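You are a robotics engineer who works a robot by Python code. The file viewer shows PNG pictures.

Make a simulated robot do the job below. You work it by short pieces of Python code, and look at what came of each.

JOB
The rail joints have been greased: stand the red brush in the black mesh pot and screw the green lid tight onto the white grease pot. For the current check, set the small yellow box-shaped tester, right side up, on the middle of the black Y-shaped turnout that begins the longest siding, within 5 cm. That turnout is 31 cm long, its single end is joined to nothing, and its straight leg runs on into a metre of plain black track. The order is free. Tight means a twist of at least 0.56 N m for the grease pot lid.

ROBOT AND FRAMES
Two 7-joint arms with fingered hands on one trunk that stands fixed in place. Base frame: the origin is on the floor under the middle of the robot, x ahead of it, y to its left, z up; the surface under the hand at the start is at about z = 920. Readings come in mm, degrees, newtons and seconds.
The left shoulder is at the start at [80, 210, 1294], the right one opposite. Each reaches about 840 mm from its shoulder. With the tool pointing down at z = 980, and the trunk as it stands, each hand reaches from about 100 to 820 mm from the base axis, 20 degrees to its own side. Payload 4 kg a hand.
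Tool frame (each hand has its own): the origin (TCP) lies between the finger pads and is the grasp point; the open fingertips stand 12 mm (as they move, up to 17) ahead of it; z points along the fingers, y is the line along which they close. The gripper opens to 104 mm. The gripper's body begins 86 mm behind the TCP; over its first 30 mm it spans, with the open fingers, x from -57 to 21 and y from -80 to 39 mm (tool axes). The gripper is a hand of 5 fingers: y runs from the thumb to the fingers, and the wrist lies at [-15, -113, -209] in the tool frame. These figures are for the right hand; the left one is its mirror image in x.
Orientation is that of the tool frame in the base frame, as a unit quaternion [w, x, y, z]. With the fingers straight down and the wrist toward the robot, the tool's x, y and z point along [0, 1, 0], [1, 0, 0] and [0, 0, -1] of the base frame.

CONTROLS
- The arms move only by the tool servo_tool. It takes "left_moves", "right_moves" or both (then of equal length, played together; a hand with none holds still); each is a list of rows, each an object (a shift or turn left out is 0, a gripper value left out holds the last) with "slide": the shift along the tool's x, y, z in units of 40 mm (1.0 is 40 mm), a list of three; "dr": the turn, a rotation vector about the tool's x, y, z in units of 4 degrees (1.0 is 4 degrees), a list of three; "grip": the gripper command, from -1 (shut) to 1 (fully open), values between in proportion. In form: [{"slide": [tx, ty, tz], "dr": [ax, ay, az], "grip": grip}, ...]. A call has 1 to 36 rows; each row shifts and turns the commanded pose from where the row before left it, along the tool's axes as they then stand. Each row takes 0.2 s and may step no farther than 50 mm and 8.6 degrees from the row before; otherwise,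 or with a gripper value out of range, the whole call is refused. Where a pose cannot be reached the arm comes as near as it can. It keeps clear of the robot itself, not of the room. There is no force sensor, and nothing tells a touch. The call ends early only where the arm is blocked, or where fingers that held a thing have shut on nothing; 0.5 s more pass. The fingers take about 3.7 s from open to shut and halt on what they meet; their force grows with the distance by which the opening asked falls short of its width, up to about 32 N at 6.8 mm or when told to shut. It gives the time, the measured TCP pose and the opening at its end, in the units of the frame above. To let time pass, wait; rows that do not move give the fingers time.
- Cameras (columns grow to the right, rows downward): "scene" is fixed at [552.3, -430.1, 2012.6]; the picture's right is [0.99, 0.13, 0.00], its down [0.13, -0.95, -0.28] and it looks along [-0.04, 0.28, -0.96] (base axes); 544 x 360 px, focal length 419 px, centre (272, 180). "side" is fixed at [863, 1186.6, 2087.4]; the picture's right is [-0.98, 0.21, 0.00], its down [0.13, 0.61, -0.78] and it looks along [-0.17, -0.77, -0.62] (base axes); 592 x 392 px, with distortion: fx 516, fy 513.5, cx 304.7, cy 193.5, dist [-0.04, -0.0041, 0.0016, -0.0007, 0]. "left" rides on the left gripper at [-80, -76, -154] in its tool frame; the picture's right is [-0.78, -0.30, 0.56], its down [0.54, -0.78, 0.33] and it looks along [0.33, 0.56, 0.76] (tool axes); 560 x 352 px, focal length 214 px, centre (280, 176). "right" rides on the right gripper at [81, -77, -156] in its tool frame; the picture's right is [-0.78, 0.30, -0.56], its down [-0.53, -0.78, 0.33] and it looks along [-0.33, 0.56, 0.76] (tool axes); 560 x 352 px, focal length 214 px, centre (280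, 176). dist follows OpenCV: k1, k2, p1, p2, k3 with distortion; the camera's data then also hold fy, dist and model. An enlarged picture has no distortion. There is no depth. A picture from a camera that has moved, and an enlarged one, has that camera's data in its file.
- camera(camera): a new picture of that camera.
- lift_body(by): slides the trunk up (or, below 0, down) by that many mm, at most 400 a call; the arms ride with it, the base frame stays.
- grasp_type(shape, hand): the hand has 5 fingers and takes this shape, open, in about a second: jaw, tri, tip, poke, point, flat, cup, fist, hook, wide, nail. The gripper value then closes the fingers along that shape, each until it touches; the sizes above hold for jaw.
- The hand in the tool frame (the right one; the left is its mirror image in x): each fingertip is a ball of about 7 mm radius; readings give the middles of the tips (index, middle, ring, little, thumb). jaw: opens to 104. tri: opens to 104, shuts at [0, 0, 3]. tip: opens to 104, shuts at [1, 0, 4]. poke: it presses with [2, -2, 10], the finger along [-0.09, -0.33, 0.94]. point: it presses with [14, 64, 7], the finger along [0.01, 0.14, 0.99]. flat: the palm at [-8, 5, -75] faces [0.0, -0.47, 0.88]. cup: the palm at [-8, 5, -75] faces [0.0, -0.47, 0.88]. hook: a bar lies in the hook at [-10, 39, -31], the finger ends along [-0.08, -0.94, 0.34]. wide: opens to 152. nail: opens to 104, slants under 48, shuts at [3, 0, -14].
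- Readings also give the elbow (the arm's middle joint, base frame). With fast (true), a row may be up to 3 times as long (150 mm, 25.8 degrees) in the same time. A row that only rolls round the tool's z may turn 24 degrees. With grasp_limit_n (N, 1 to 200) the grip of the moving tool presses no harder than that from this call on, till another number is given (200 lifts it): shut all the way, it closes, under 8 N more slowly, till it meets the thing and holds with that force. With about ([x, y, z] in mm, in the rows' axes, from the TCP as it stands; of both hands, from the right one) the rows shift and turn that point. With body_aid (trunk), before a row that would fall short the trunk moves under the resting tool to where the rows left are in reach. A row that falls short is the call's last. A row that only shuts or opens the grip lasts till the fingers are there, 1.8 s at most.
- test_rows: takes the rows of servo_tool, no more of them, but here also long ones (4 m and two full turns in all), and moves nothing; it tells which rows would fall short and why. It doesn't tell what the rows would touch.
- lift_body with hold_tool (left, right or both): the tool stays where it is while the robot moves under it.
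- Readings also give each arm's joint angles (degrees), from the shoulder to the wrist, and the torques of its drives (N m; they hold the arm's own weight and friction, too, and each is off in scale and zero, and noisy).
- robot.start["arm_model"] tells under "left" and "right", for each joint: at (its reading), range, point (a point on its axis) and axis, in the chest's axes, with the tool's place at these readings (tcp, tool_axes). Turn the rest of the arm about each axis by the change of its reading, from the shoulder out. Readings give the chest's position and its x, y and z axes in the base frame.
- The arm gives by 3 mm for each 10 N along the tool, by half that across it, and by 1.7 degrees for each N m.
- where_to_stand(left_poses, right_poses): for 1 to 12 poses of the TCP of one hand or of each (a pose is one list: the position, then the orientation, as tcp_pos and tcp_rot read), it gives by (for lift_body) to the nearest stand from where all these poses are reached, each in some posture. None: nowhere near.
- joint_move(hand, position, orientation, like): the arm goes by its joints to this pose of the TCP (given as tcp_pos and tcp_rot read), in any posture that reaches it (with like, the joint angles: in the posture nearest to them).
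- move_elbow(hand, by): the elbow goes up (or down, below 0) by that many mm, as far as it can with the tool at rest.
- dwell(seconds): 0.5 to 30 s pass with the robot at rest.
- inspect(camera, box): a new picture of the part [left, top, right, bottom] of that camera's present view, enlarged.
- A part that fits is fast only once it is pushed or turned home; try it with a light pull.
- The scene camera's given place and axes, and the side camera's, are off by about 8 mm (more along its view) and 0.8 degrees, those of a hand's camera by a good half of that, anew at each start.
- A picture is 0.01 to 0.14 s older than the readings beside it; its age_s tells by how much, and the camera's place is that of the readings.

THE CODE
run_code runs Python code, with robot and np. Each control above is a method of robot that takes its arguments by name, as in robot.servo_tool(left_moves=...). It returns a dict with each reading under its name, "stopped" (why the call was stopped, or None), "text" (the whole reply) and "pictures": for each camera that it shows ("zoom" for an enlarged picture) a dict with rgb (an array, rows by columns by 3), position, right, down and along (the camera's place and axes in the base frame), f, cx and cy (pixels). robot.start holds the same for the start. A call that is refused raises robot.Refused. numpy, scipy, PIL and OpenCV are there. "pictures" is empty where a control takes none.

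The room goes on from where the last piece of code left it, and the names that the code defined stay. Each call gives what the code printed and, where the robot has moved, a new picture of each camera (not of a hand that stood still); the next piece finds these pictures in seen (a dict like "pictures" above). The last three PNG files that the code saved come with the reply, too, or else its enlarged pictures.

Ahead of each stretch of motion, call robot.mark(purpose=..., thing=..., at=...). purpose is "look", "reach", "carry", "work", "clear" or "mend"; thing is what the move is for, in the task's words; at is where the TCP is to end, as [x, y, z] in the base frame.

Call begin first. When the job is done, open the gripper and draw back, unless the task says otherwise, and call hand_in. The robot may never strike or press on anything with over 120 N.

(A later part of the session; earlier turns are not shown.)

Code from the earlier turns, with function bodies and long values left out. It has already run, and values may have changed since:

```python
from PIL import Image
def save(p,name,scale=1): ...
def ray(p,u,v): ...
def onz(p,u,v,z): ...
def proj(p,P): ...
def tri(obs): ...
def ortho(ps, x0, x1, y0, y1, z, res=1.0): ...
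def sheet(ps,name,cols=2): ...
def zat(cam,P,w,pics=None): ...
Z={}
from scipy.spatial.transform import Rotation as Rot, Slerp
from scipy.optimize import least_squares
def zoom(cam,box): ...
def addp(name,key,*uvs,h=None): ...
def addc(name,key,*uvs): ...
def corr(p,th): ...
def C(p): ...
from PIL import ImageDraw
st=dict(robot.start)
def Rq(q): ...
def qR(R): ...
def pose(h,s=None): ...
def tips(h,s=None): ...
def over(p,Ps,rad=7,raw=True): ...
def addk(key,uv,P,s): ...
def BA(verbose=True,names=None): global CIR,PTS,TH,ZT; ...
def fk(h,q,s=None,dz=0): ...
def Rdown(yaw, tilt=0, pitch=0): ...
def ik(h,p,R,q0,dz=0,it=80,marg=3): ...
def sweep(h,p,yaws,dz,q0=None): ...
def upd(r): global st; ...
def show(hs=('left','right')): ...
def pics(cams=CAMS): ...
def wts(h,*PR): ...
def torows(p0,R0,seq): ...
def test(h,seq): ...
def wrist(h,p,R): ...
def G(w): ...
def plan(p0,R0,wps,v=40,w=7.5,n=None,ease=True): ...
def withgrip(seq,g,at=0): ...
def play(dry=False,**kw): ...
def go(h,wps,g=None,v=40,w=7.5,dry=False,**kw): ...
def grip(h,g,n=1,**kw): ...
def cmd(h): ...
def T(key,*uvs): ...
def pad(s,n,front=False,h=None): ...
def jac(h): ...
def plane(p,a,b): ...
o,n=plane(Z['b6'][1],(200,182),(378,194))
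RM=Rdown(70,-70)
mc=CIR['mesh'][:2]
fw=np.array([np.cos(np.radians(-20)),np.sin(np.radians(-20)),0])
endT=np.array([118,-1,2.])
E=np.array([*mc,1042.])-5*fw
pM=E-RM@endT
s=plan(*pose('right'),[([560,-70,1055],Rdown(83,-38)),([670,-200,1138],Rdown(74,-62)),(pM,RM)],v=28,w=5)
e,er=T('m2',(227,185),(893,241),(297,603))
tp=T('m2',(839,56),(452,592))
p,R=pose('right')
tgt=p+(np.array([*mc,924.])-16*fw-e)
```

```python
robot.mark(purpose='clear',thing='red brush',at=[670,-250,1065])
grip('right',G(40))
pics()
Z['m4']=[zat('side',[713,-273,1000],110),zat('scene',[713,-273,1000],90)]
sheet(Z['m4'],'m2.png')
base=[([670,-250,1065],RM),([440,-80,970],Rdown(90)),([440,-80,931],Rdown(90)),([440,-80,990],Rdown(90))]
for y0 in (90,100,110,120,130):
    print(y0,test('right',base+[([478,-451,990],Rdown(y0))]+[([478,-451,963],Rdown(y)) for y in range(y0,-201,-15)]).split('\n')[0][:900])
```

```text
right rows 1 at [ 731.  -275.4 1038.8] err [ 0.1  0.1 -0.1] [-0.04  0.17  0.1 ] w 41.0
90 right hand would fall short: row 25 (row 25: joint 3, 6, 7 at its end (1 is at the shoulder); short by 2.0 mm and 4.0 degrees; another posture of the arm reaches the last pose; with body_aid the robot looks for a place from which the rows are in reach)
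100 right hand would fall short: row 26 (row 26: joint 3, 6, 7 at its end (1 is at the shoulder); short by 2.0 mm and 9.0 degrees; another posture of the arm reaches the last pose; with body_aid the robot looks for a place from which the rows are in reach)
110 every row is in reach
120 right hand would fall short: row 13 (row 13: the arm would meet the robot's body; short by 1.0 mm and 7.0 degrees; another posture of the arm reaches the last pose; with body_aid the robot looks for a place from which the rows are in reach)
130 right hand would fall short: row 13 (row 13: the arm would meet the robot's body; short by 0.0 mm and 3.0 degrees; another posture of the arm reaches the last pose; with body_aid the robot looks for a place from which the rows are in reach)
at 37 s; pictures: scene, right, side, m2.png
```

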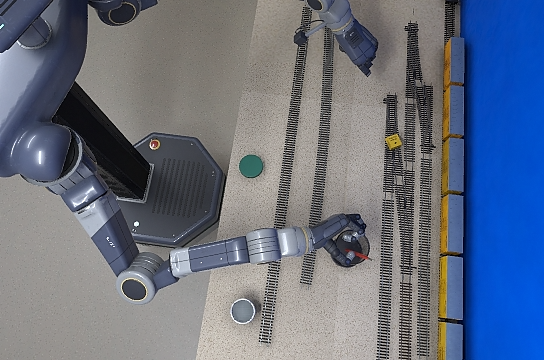

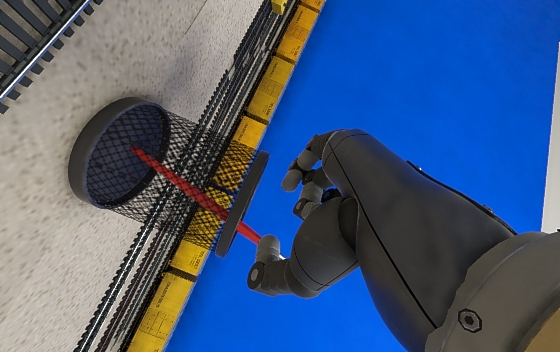

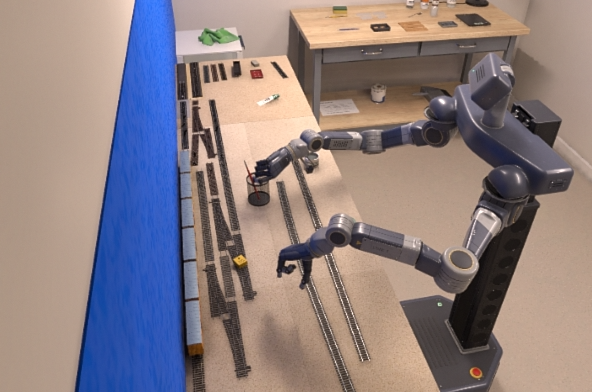

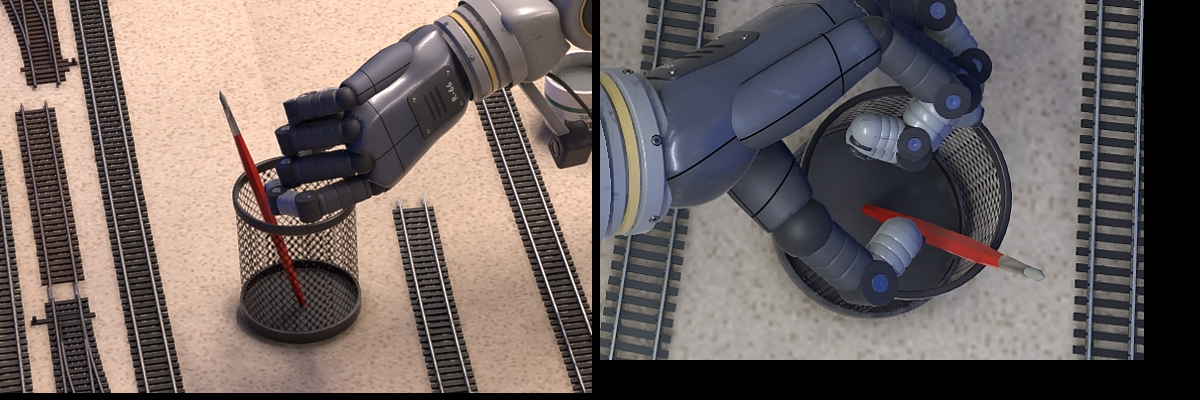

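```python
p,R=pose('right')
robot.mark(purpose='reach',thing='green lid',at=[440.5,-80,931])
go('right',[(p-55*fw+[0,0,25],R),([470,-105,1020],Rdown(88,-10)),([441,-80,972],Rdown(90))])
upd(robot.grasp_type(shape='tri',hand='right'))
show(['right']);print(tips('right'),fk('right',st['right_joint angles'])[0])
pics()
Z['l2']=[zat('right',CIR['lid'][:3],260),zat('side',CIR['lid'][:3],80),zat('scene',CIR['lid'][:3],80),zat('side',[713,-273,1000],110)]
sheet(Z['l2'],'l2.png')
```

```text
right rows 14 at [441.  -78.9 975.4] err [0.  1.1 3.4] [ 0.23 -0.23 -0.11] w 41.0
t 40.9 stopped None chest [3.4, 0.1, 1184.1]
right [441.2, -78.7, 975.8] [0.003, 0.001, 1.0, 0.002] w 95.5 tri 
 tips [[7.2, 56.2, 3.0], [-9.1, 52.8, 4.3], [-23.9, -7.5, -55.5], [-35.4, -8.0, -62.1], [1.2, -58.6, 2.9]] 
 q [39.3, 64.2, -63.8, 96.0, 89.4, -87.9, -39.8] tq [0.39, 10.35, 6.5, 2.25, 0.52, 0.87, -0.11] elbow [273.5, -393.2, 1044.2]
[[ 434.12987978  -22.47409396  972.98204145]
 [ 450.43059977  -25.90166298  971.76618847]
 [ 464.75139488  -86.46967502 1031.41181483]
 [ 476.21054505  -87.01916773 1038.0785933 ]
 [ 439.90094019 -137.2854172   972.65813199]] [438.3601929  -77.99494355 976.92124432]
at 41 s; pictures: scene, right, side, l2.png
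```

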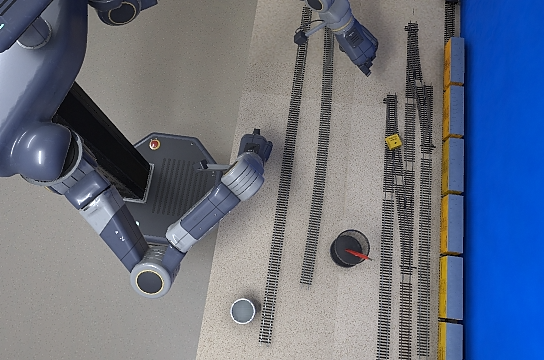

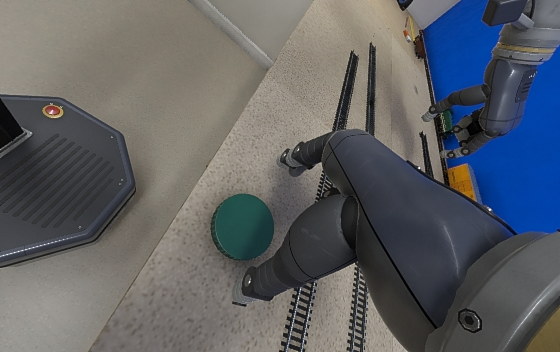

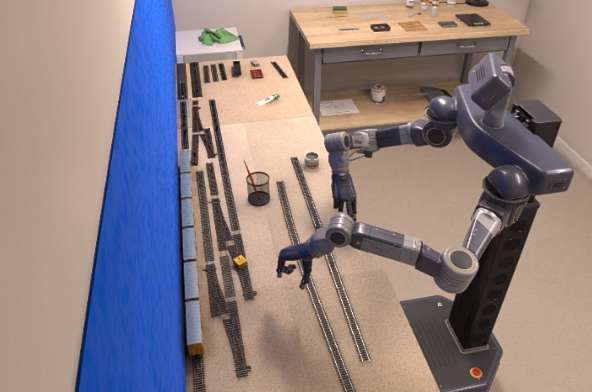

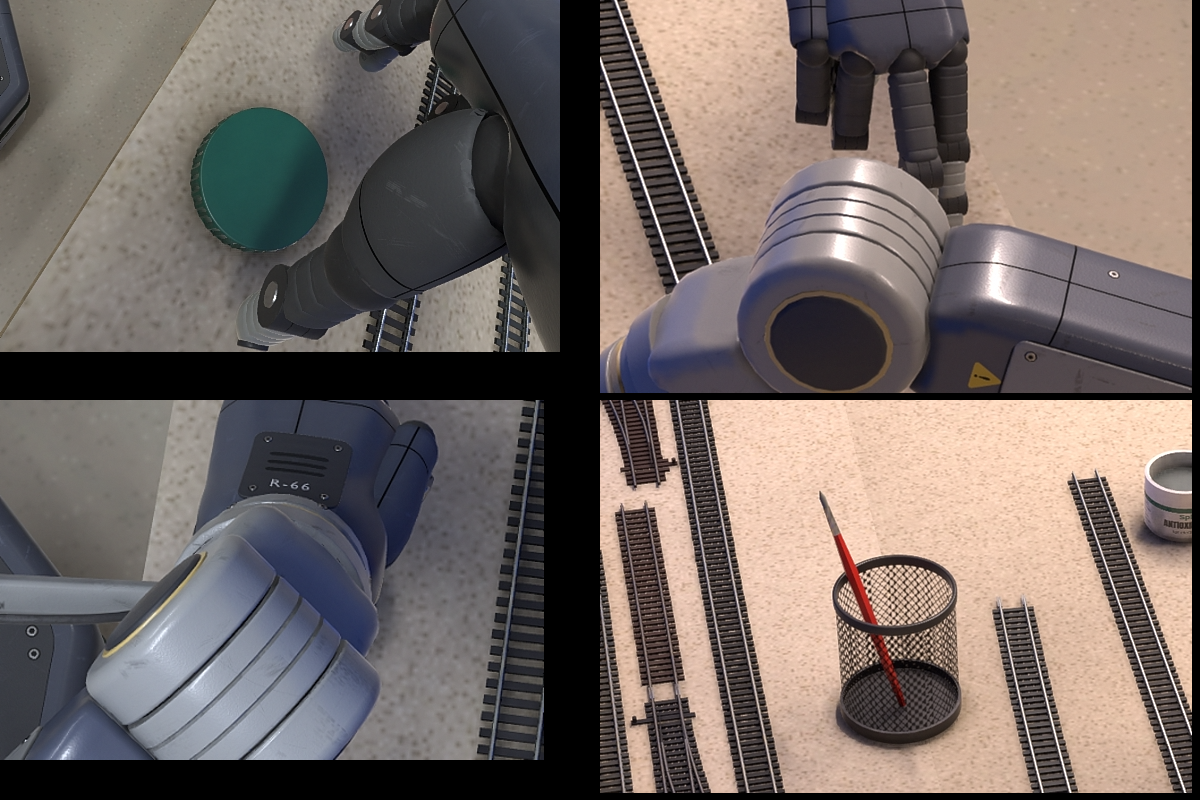

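```python
def fitc(pic,uvs,c0,rad=None,z=None):
    q=C(pic)
    def f(x):
        zz=z if z is not None else x[2]; rr=rad if rad is not None else x[3]
        return [np.linalg.norm(onz(q,u,v,zz)[:2]-x[:2])-rr for u,v in uvs]
    s=least_squares(f,np.array(c0,float)); return s.x.round(1),np.abs(s.fun).max().round(2)
uv=[(201,180),(327.5,178),(262,107.5),(264,250)]
print(fitc(Z['l2'][0],uv,CIR['lid'],rad=32),fitc(Z['l2'][0],uv,CIR['lid'],z=931))
robot.mark(purpose='reach',thing='green lid',at=[440,-79.5,931.5])
tq0=np.array(st['right_joint torques'])
go('right',[([440,-79.5,931.8],Rdown(90))],g=G(86),v=16)
show(['right']);print(tips('right')[[0,1,4]],fk('right',st['right_joint angles'])[0],np.array(st['right_joint torques'])-tq0,-jac('right')[2].round(3))
pics()
Z['l3']=[zat('right',CIR['lid'][:3],230),zat('side',CIR['lid'][:3],80)]
sheet(Z['l3'],'l2.png')
```

```text
(array([439.7, -77.9, 928.7,  32. ]), np.float64(0.14)) (array([ 438.8,  -78.7, -102.6,   31.6]), np.float64(0.14))
right rows 5 at [438.6 -79.4 932.4] err [-1.4  0.1  0.6] [0.34 0.23 0.23] w 85.7
t 42.5 stopped None chest [3.3, 0.6, 1185.5]
right [438.6, -79.4, 932.4] [-0.002, -0.002, 1.0, 0.003] w 85.7 tri 
 tips [[8.6, 49.9, 3.9], [-9.4, 49.3, 5.6], [-23.9, -7.5, -55.5], [-35.4, -8.0, -62.1], [1.1, -51.2, 2.9]] 
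 q [41.3, 59.1, -68.5, 95.1, 85.9, -84.9, -44.4] tq [-0.07, 8.94, 5.45, 2.24, 0.24, 0.7, -0.17] elbow [256.5, -391.4, 1022.4]
[[ 429.78549325  -29.51243159  928.83419172]
 [ 447.78077773  -30.03001499  927.0588484 ]
 [ 437.69256513 -130.58570544  929.19685775]] [436.59006388 -78.47052426 933.92760815] [-0.46 -1.41 -1.05 -0.01 -0.28 -0.17 -0.06] [-0.    -0.182 -0.286 -0.142 -0.089 -0.073 -0.009]
at 42 s; pictures: scene, right, side, l2.png
```

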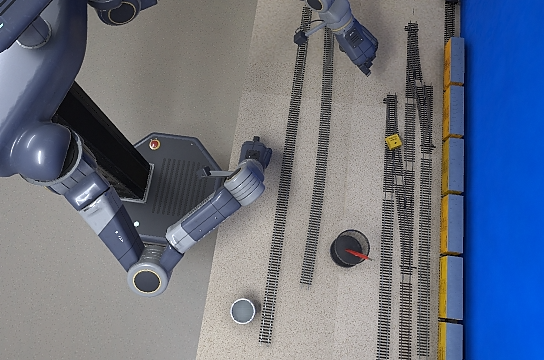

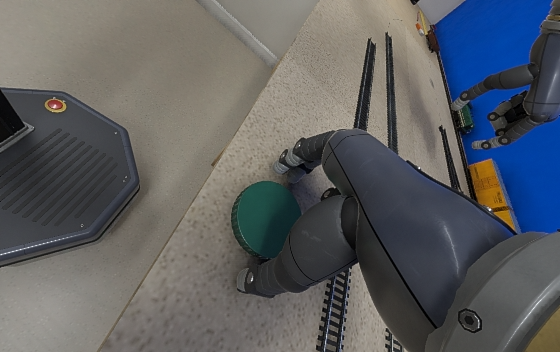

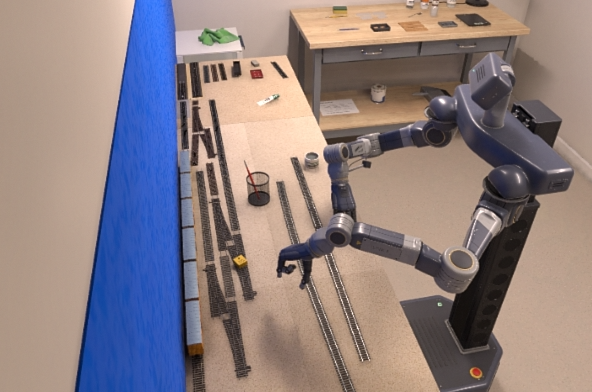

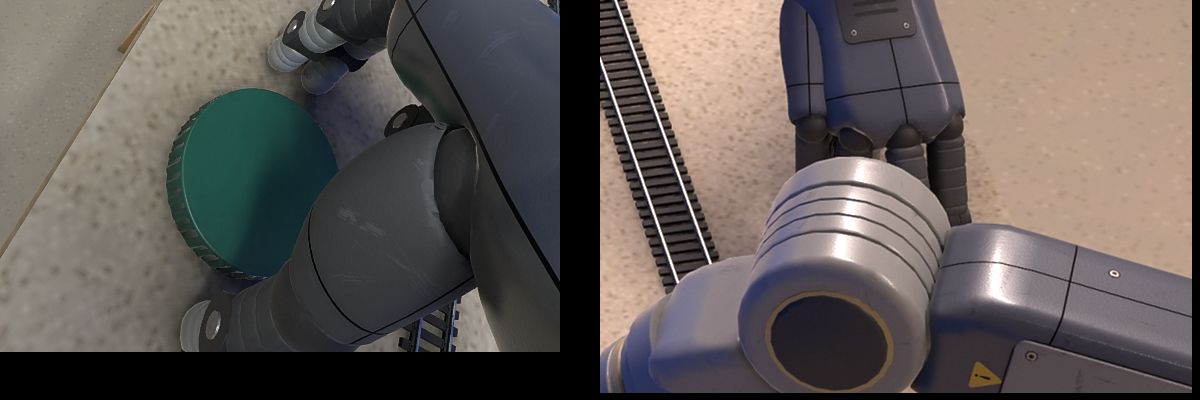

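```python
uv=[(182,176),(248,88),(337,172),(262,277),(204,246),(310,113)]
c,e=fitc(Z['l3'][0],uv,CIR['lid'],rad=32);print(c,e)
def ring(c,z=None,r=None,n=72):
    a=np.linspace(0,2*np.pi,n);r=c[3] if r is None else r
    return np.stack([c[0]+r*np.cos(a),c[1]+r*np.sin(a),np.full(n,c[2] if z is None else z)],1)
def overl(p,lines,col='yellow'):
    im=Image.fromarray(np.asarray(p['rgb']).astype('uint8')); d=ImageDraw.Draw(im);q=C(p)
    for L in lines:
        for u,v in proj(q,L): d.point((u,v),fill=col)
    o=dict(p);o['rgb']=np.array(im);return o
save(overl(over(Z['l3'][0],tips('right')[[0,1,4]],raw=False),[ring(c),ring(c,c[2]-12,32.5)]),'a.png',2.2)
```

```text
[438.  -80.2 931.   32. ] 0.69
at 42 s; pictures: a.png
```

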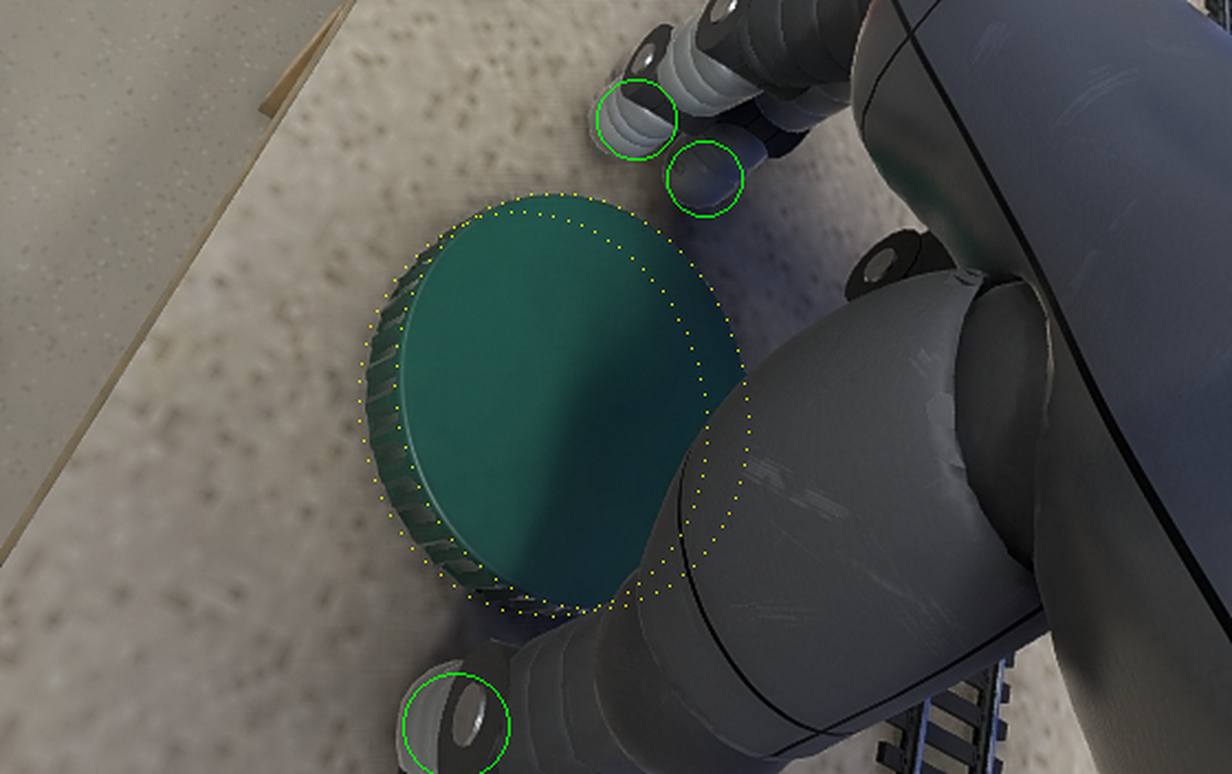

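```python
p,R=pose('right')
play(right=[(p+[0,0,-1.2],R,None),(p+[0,0,-1.2],R,-1)],grasp_limit_n=14)
show(['right'])
pG,RG=pose('right'); fkG=fk('right',st['right_joint angles'])[0]
pics(['right'])
BOX=[150,140,380,284.57]
Z['l4']=[zoom('right',BOX)]
robot.mark(purpose='carry',thing='green lid',at=[478.3,-451.2,965])
assert 56<st['right_width']<68
sq=plan(pG,RG,[(pG+[1,-8,40],Rdown(91)),([470,-380,1003],Rdown(106)),([478.3,-451.2,992],Rdown(110))],v=36)
def testseq(h,seq): return robot.test_rows(**{h+'_moves':torows(*pose(h),seq)})['text'].split('\n')[0][:700]
for y0 in (90,100,110):
    print(y0,test('right',[(pG+[1,-8,40],Rdown(91)),([478,-451,992],Rdown(y0))]+[([478,-451,965],Rdown(y)) for y in range(y0,-181,-10)]).split('\n')[0][:900])
sheet(Z['l4'],'l2.png',1)
```

```text
right rows 2 at [440.4 -80.9 931.7] err [ 1.8 -1.5  0.5] [-0.46 -0.    0.12] w 56.4
t 44.9 stopped None chest [3.1, 0.5, 1185.4]
right [440.4, -80.9, 931.7] [-0.002, -0.003, 1.0, -0.001] w 56.4 tri 
 tips [[8.4, 34.3, 3.9], [-8.4, 34.3, 3.0], [-24.5, -7.2, -60.6], [-35.8, -6.9, -66.4], [0.6, -38.2, 3.6]] 
 q [41.1, 59.3, -68.4, 94.9, 85.7, -85.0, -44.4] tq [-0.41, 8.34, 4.11, 1.98, 0.4, 0.68, -0.21] elbow [261.6, -392.2, 1025.6]
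90 every row is in reach
100 every row is in reach
110 every row is in reach
at 45 s; pictures: scene, right, side, l2.png
```

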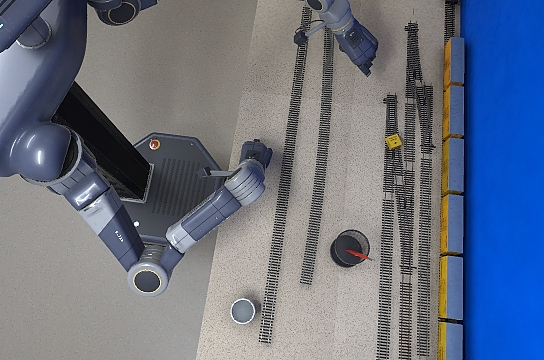

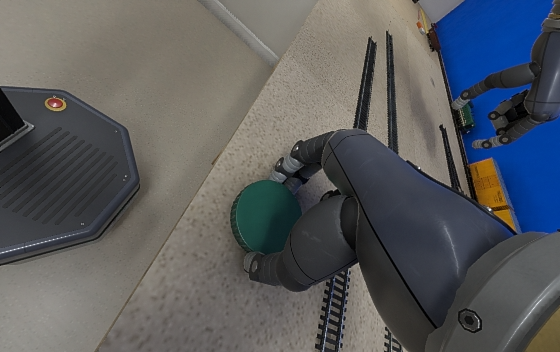

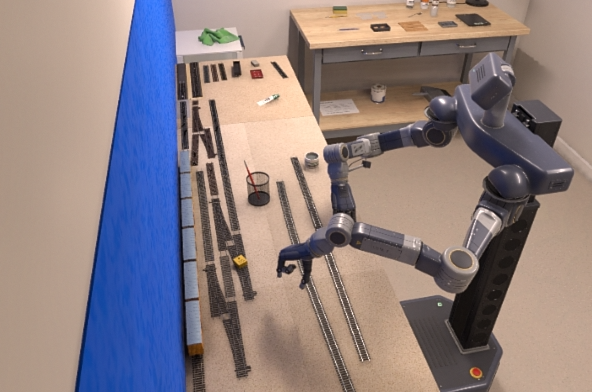

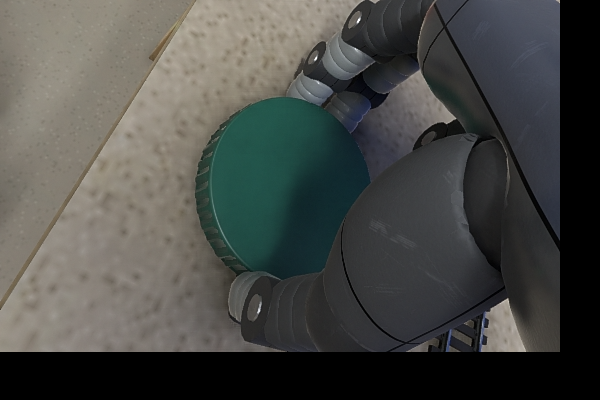

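```python
robot.mark(purpose='carry',thing='green lid',at=[478.3,-451.2,965])
go('right',[(pG+[0,-2,30],Rdown(90)),([470,-370,1002],Rdown(106)),([478,-450,987],Rdown(110))],v=36)
show(['right']);print(fk('right',st['right_joint angles'])[0],fkG,pG)
pics()
Z['p2']=[zoom('right',BOX),zat('side',CIR['pot'][:3],50),zat('scene',CIR['pot'][:3],70),zat('left',CIR['pot'][:3],60)]
sheet(Z['p2'],'l2.png')
```

```text
right rows 14 at [ 476.9 -450.1  984.9] err [-1.1 -0.1 -2.1] [-0.04  0.23 -0.19] w 56.0
t 48.7 stopped None chest [3.5, 0.2, 1183.7]
right [476.9, -450.1, 984.9] [-0.002, -0.172, 0.985, 0.0] w 56.0 tri 
 tips [[8.4, 34.3, 3.9], [-8.4, 33.7, 4.1], [-25.5, -4.3, -65.2], [-36.9, -6.5, -69.8], [-0.6, -37.5, 2.2]] 
 q [54.8, 89.7, -85.0, 34.6, 116.2, -115.1, -122.6] tq [-0.22, 14.88, 4.48, 0.98, 0.53, -0.5, -0.12] elbow [236.2, -464.6, 1180.4]
[ 471.76724079 -449.18967836  986.1450571 ] [437.9853801  -79.29420336 934.11453145] [440.4 -80.9 931.7]
at 49 s; pictures: scene, right, side, l2.png
```

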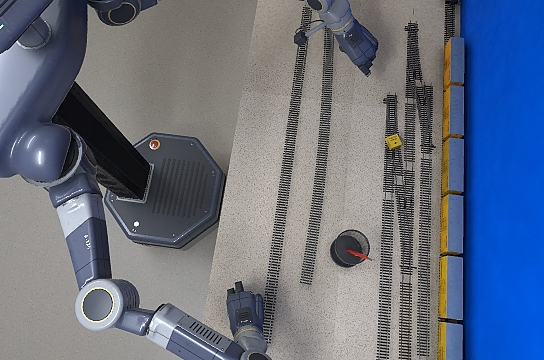

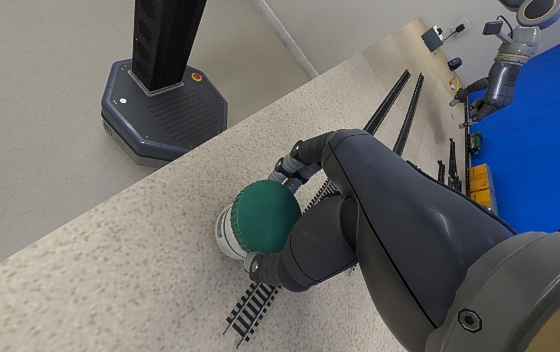

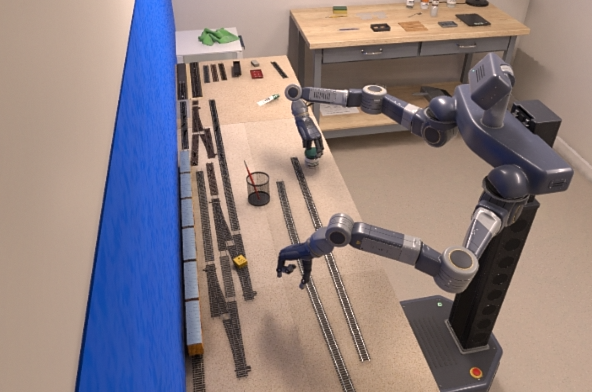

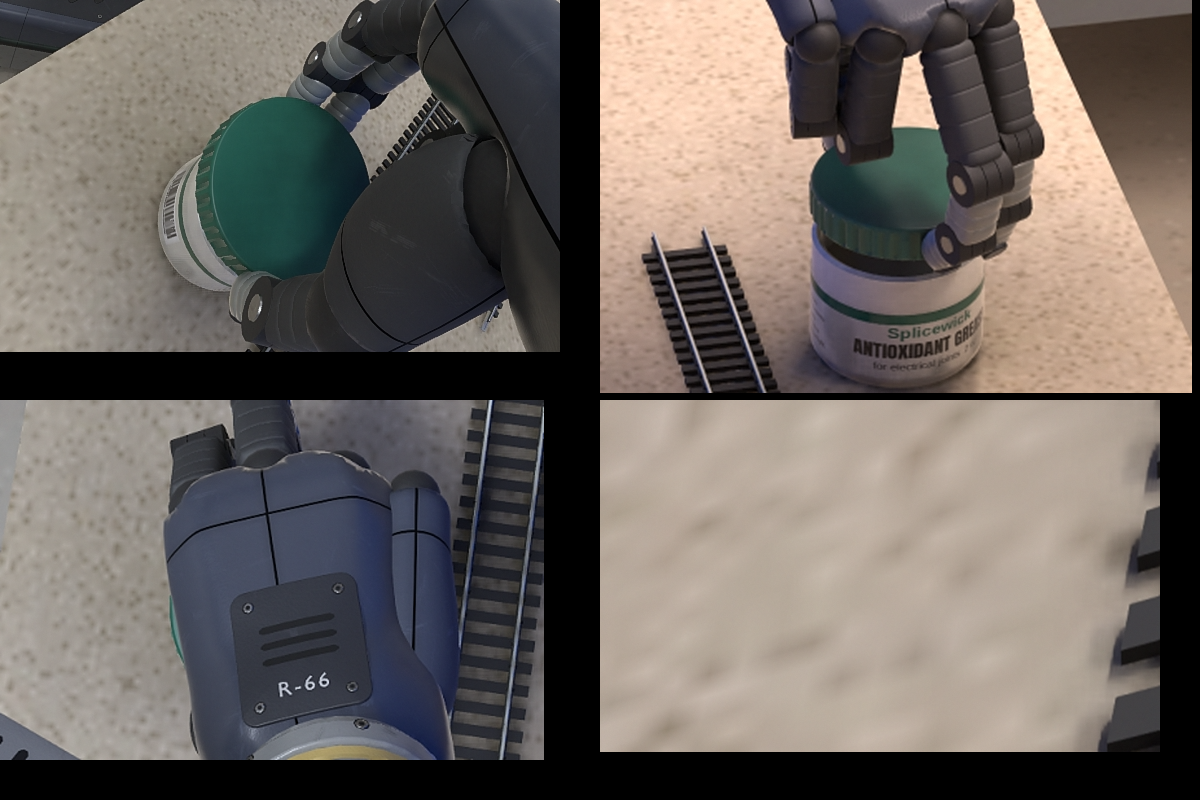

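```python
def fitm(obs,c0,rad):
    def f(x): return [np.linalg.norm(onz(C(p),u,v,x[2])[:2]-x[:2])-rad for p,u,v in obs]
    s=least_squares(f,np.array(c0[:3],float)); return np.append(s.x.round(1),rad),np.abs(s.fun).max().round(2)
a,b,c=Z['p2'][:3]
L1,e=fitm([(b,210.5,178),(b,303,128),(b,303,231),(c,170,213),(c,183,263)],[478,-450,984],32);print('lid fixed cams',L1,e,'pot',CIR['pot'])
L2,e=fitm([(a,212,186),(a,282,97),(a,370,180),(a,290,276),(a,240,253),(a,345,127)],[478,-450,984],32);print('lid hand cam',L2,e)
p,R=pose('right');print(R.T@(L2[:3]-p))
pt=CIR['pot']
Z['p3']=[zoom('right',[195,185,315,260]),zoom('right',[200,280,300,351])]
sheet([overl(Z['p3'][0],[ring(L2),ring(pt),ring(pt,921),ring(pt,948)]),overl(b,[ring(L1),ring(pt),ring(pt,921),ring(pt,948)]),overl(c,[ring(L1)]),over(Z['p3'][1],[PTS['e1a'],PTS['e1b'],PTS['e1c']],1,False)],'l2.png')
```

```text
lid fixed cams [ 475.2 -451.2  983.4   32. ] 0.92 pot [ 478.25986663 -451.16318451  962.12689848   29.00924608]
lid hand cam [ 472.9 -448.   981.6   32. ] 1.02
[3.03855021 3.32906664 3.31429147]
at 49 s; pictures: l2.png
```

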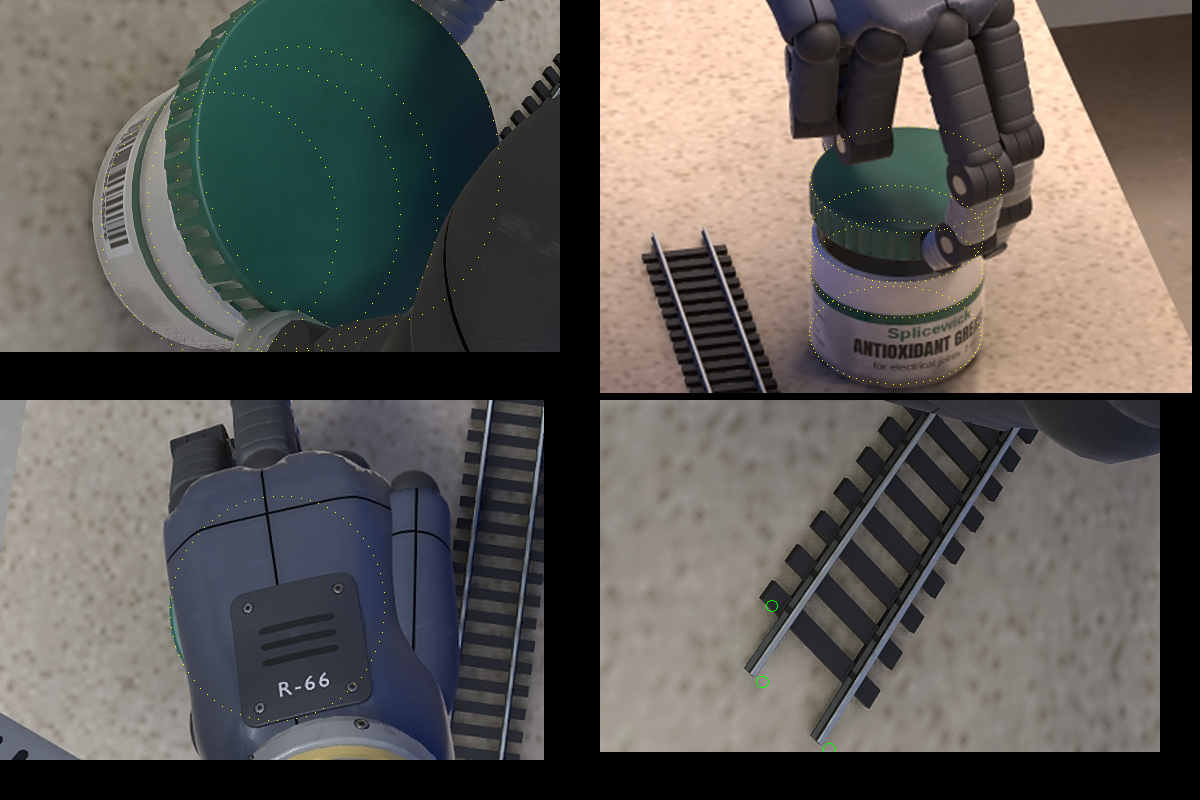

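```python
def wrench(h,tq0):
    J=jac(h); d=np.array(st[h+'_joint torques'])-tq0; w=1/np.array([.5,.6,.5,.4,.12,.12,.05])
    a=-J[2]*w; return d.round(2), round(float(a@(d*w)/(a@a)),1)
tq0=np.array(st['right_joint torques'])
p,R=pose('right')
robot.mark(purpose='carry',thing='green lid',at=[478.3,-451.2,968])
play(right=[(p+[2.5,-1.2,-4],R,None),(p+[3.2,-1.5,-8],R,None),(p+[3.2,-1.5,-11],R,None),(p+[3.2,-1.5,-13.5],R,None)])
show(['right']);print(fk('right',st['right_joint angles'])[0],wrench('right',tq0))
def look3():
    pics(); return [zoom('right',BOX),zat('side',CIR['pot'][:3]-[0,0,8],50),zat('scene',CIR['pot'][:3],70),zoom('right',[195,185,315,260])]
Z['p4']=look3()
sheet([Z['p4'][0],overl(Z['p4'][1],[ring(pt,971,32)]),overl(Z['p4'][2],[ring(pt,971,32)]),Z['p4'][3]],'l2.png')
```

```text
right rows 4 at [ 479.4 -450.5  971. ] err [-0.7  1.1 -0.4] [0. 0. 0.] w 56.0
t 49.9 stopped None chest [3.5, 0.1, 1183.7]
right [479.4, -450.5, 971.0] [-0.002, -0.172, 0.985, 0.0] w 56.0 tri 
 tips [[8.4, 34.3, 3.9], [-9.1, 33.2, 3.6], [-25.4, -4.5, -66.5], [-36.9, -6.5, -69.8], [-0.5, -38.6, 3.2]] 
 q [53.8, 88.3, -85.2, 33.2, 115.0, -114.1, -123.8] tq [-0.16, 15.27, 4.13, 0.57, 0.69, -0.44, -0.1] elbow [242.8, -464.9, 1174.4]
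[ 475.70582824 -448.79796295  971.69351978] (array([ 0.06,  0.39, -0.35, -0.41,  0.16,  0.06,  0.02]), -0.5)
at 50 s; pictures: scene, right, side, l2.png
```

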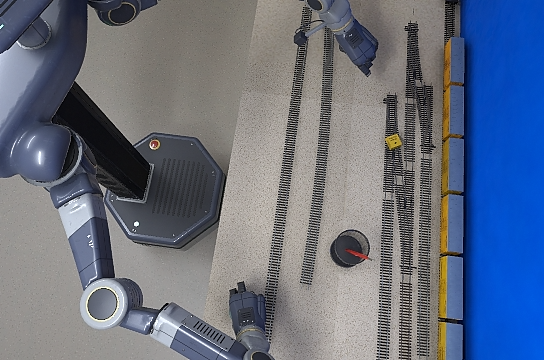

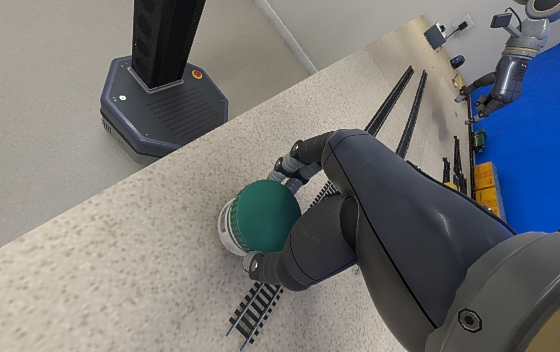

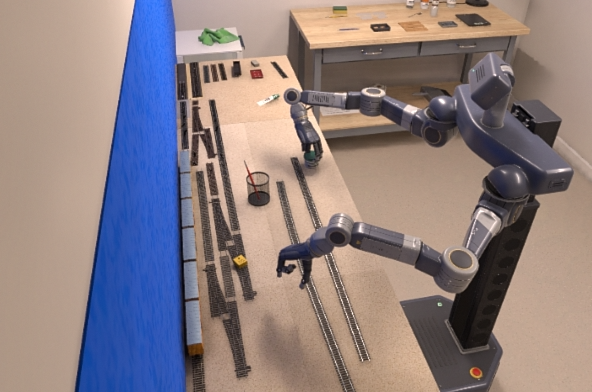

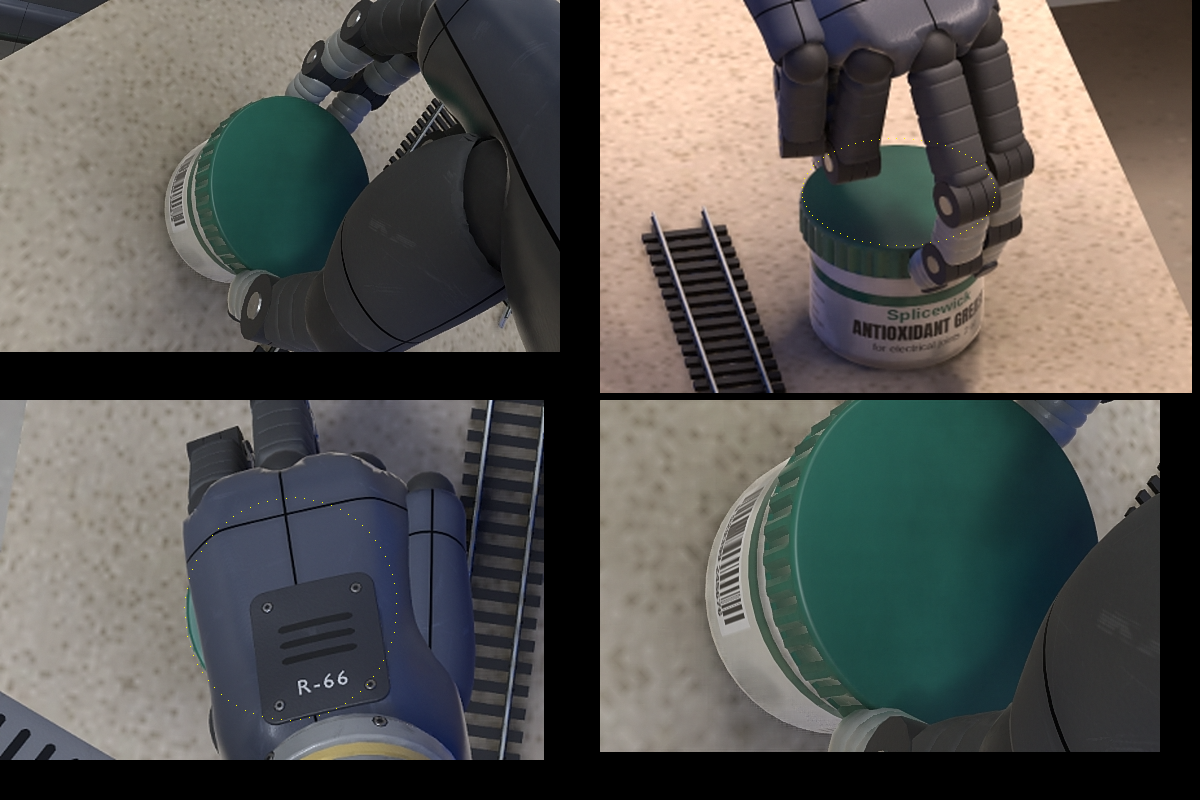

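```python
tq0=(tq0+np.array(st['right_joint torques']))/2
p,R=pose('right')
play(right=[(p+[-.2,0,-2.3],R,None),(p+[-.3,0,-4.6],R,None)])
show(['right']);print(fk('right',st['right_joint angles'])[0],wrench('right',tq0),-jac('right')[2].round(2))
Z['p5']=look3()
sheet([Z['p5'][0],overl(Z['p5'][1],[ring(pt,966,32)]),overl(Z['p5'][2],[ring(pt,966,32)]),Z['p5'][3]],'l2.png')
```

```text
right rows 2 at [ 478.9 -449.   967.6] err [-0.2  1.5  1.2] [ 0.02 -0.11  0.  ] w 55.8
t 50.5 stopped None chest [2.9, -0.9, 1184.4]
right [478.9, -449.0, 967.6] [-0.001, -0.172, 0.985, 0.0] w 55.8 tri 
 tips [[8.4, 34.3, 3.9], [-9.1, 33.2, 3.6], [-25.4, -4.5, -66.5], [-36.9, -6.5, -69.8], [-0.5, -38.6, 3.2]] 
 q [54.0, 87.9, -85.1, 33.5, 114.7, -113.7, -123.8] tq [-0.29, 13.28, 2.85, 0.36, 0.31, -0.16, -0.17] elbow [239.6, -464.2, 1170.4]
[ 474.97877583 -449.95510749  969.36489719] (array([-0.1 , -1.8 , -1.45, -0.41, -0.3 ,  0.31, -0.06]), 4.6) [-0.   -0.43 -0.18 -0.02 -0.08  0.07 -0.01]
at 50 s; pictures: scene, right, side, l2.png
```

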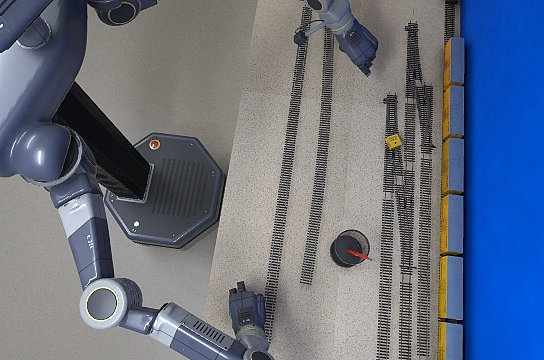

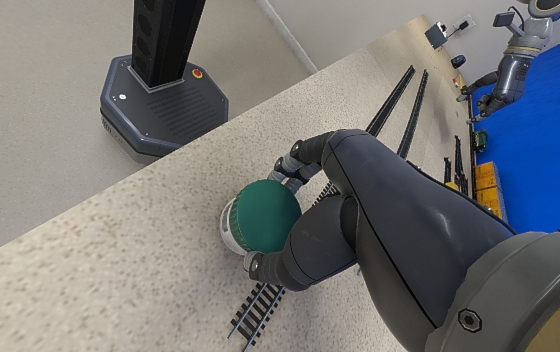

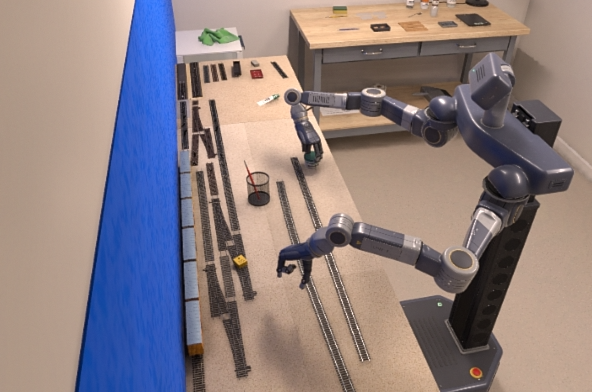

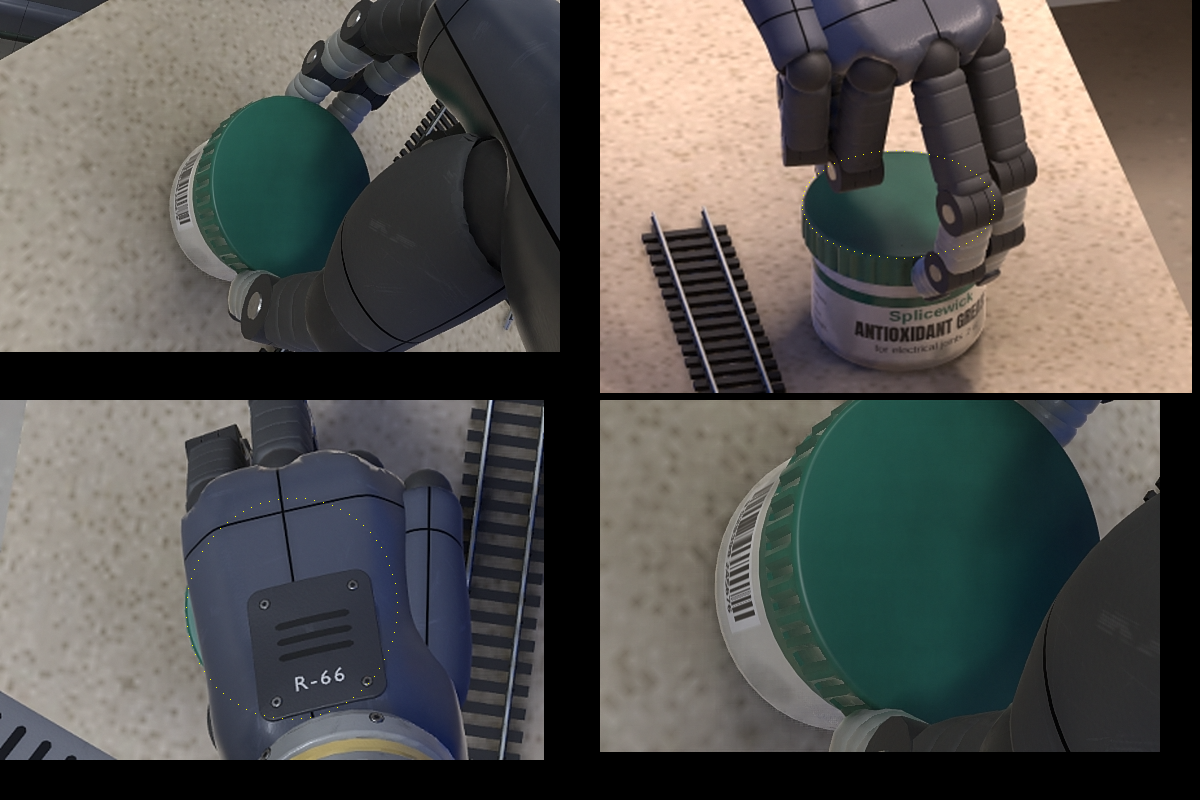

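```python
def yaw(h):
    R=pose(h)[1]; return round(float(np.degrees(np.arctan2(R[1,1],R[0,1]))),1)
def twist(deg,step=8,pitch=3.0,c=(0,-0.8),dry=False,extra=0,**kw):
    n=int(np.ceil(abs(deg)/step)); a=deg/n; c=np.array([*c,0.])
    sh=c-Rot.from_euler('z',a,degrees=True).apply(c)+[0,0,pitch*a/360+extra/n]
    rows=[{'slide':[float(s) for s in sh/40],'dr':[0,0,a/4]} for _ in range(n)]
    t=robot.test_rows(right_moves=rows)['text']
    if dry or not t.startswith('every'): print(t); return
    r=upd(robot.servo_tool(right_moves=rows,**kw)); print('yaw',yaw('right'),'stopped',r['stopped'])
robot.mark(purpose='work',thing='green lid',at=[478.3,-451.2,966])
twist(240,dry=True)
twist(32)
show(['right'])
Z['p6']=look3()
sheet([Z['p6'][0],overl(Z['p6'][1],[ring(pt,966,32)]),overl(Z['p6'][2],[ring(pt,966,32)]),Z['p6'][3]],'l2.png')
```

```text
every row is in reach
right fingertips at the last pose, as now bent (base frame): [[464.0, -484.0, 958.0], [450.0, -472.0, 958.0], [462.0, -433.0, 1028.0], [454.0, -423.0, 1032.0], [503.0, -423.0, 959.0]]
yaw 77.9 stopped None
t 51.7 stopped None chest [1.7, -1.3, 1183.8]
right [479.5, -451.3, 968.5] [0.0, 0.105, 0.994, 0.002] w 56.0 tri 
 tips [[8.4, 34.3, 3.9], [-8.9, 35.3, 3.8], [-25.4, -4.5, -66.5], [-36.9, -6.5, -69.8], [-1.8, -37.5, 3.5]] 
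 q [67.6, 85.9, -82.9, 50.7, 119.6, -95.5, -92.5] tq [-0.68, 11.97, 4.54, 1.3, 0.55, -0.24, -0.04] elbow [175.2, -496.3, 1160.6]
at 52 s; pictures: scene, right, side, l2.png
```

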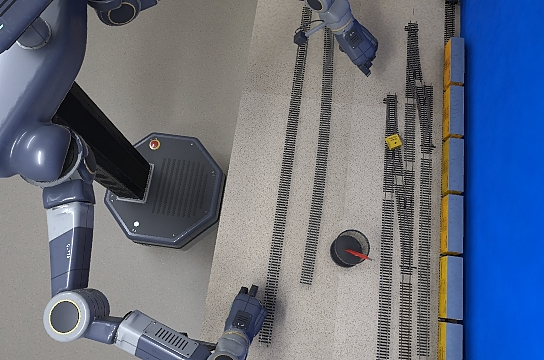

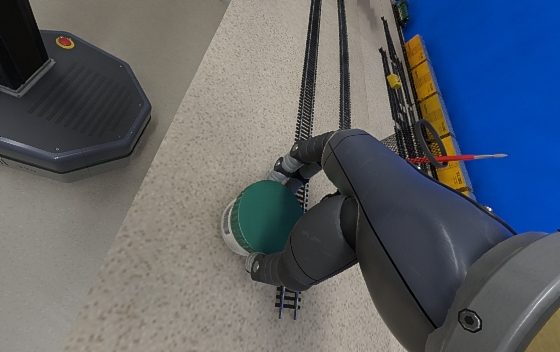

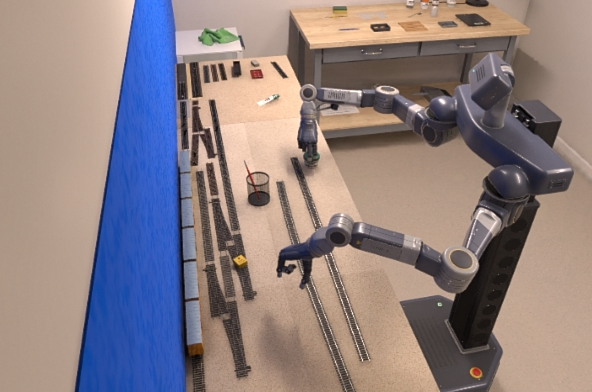

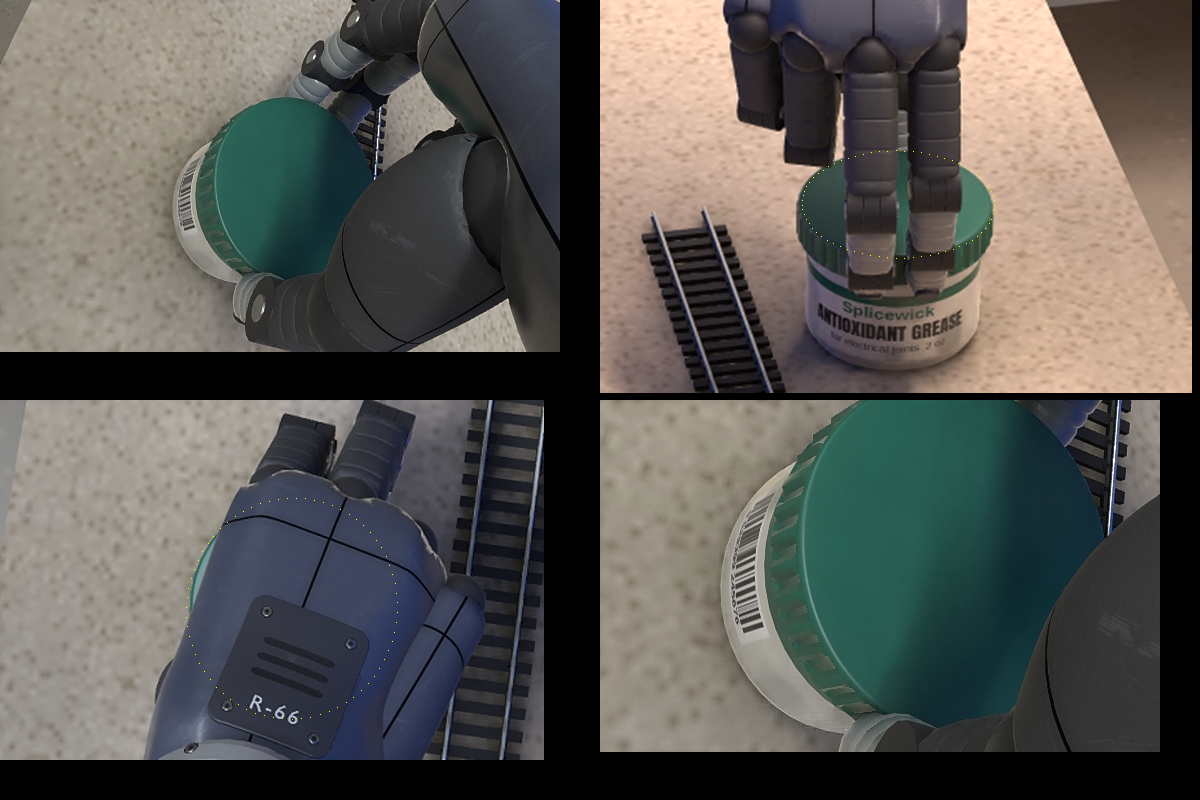

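```python
pl,Rl=pose('left')
Z['h3']=[zat('side',pl+Rl@[0,0,-40],75),zat('scene',pl+Rl@[0,0,-40],90),zoom('left',[170,120,400,264.6]),zat('scene',pl+Rl@[-30,-70,-150],130)]
sheet(Z['h3'],'hands.png');show(['left'])
```

```text
t 51.7 stopped None chest [1.7, -1.3, 1183.8]
left [691.0, 216.8, 1013.5] [-0.065, 0.911, 0.375, 0.16] w 59.8 tip 
 tips [[0.5, 37.4, 4.2], [9.6, -4.3, -46.5], [25.0, -7.4, -55.4], [37.0, -7.8, -62.2], [0.0, -37.9, 2.6]] 
 q [36.9, 87.9, -79.0, 63.5, 79.2, -57.4, -25.1] tq [-0.3, 16.07, 5.6, 0.75, -0.01, 0.85, -0.07] elbow [307.5, 404.9, 1168.3]
at 52 s; pictures: hands.png
```

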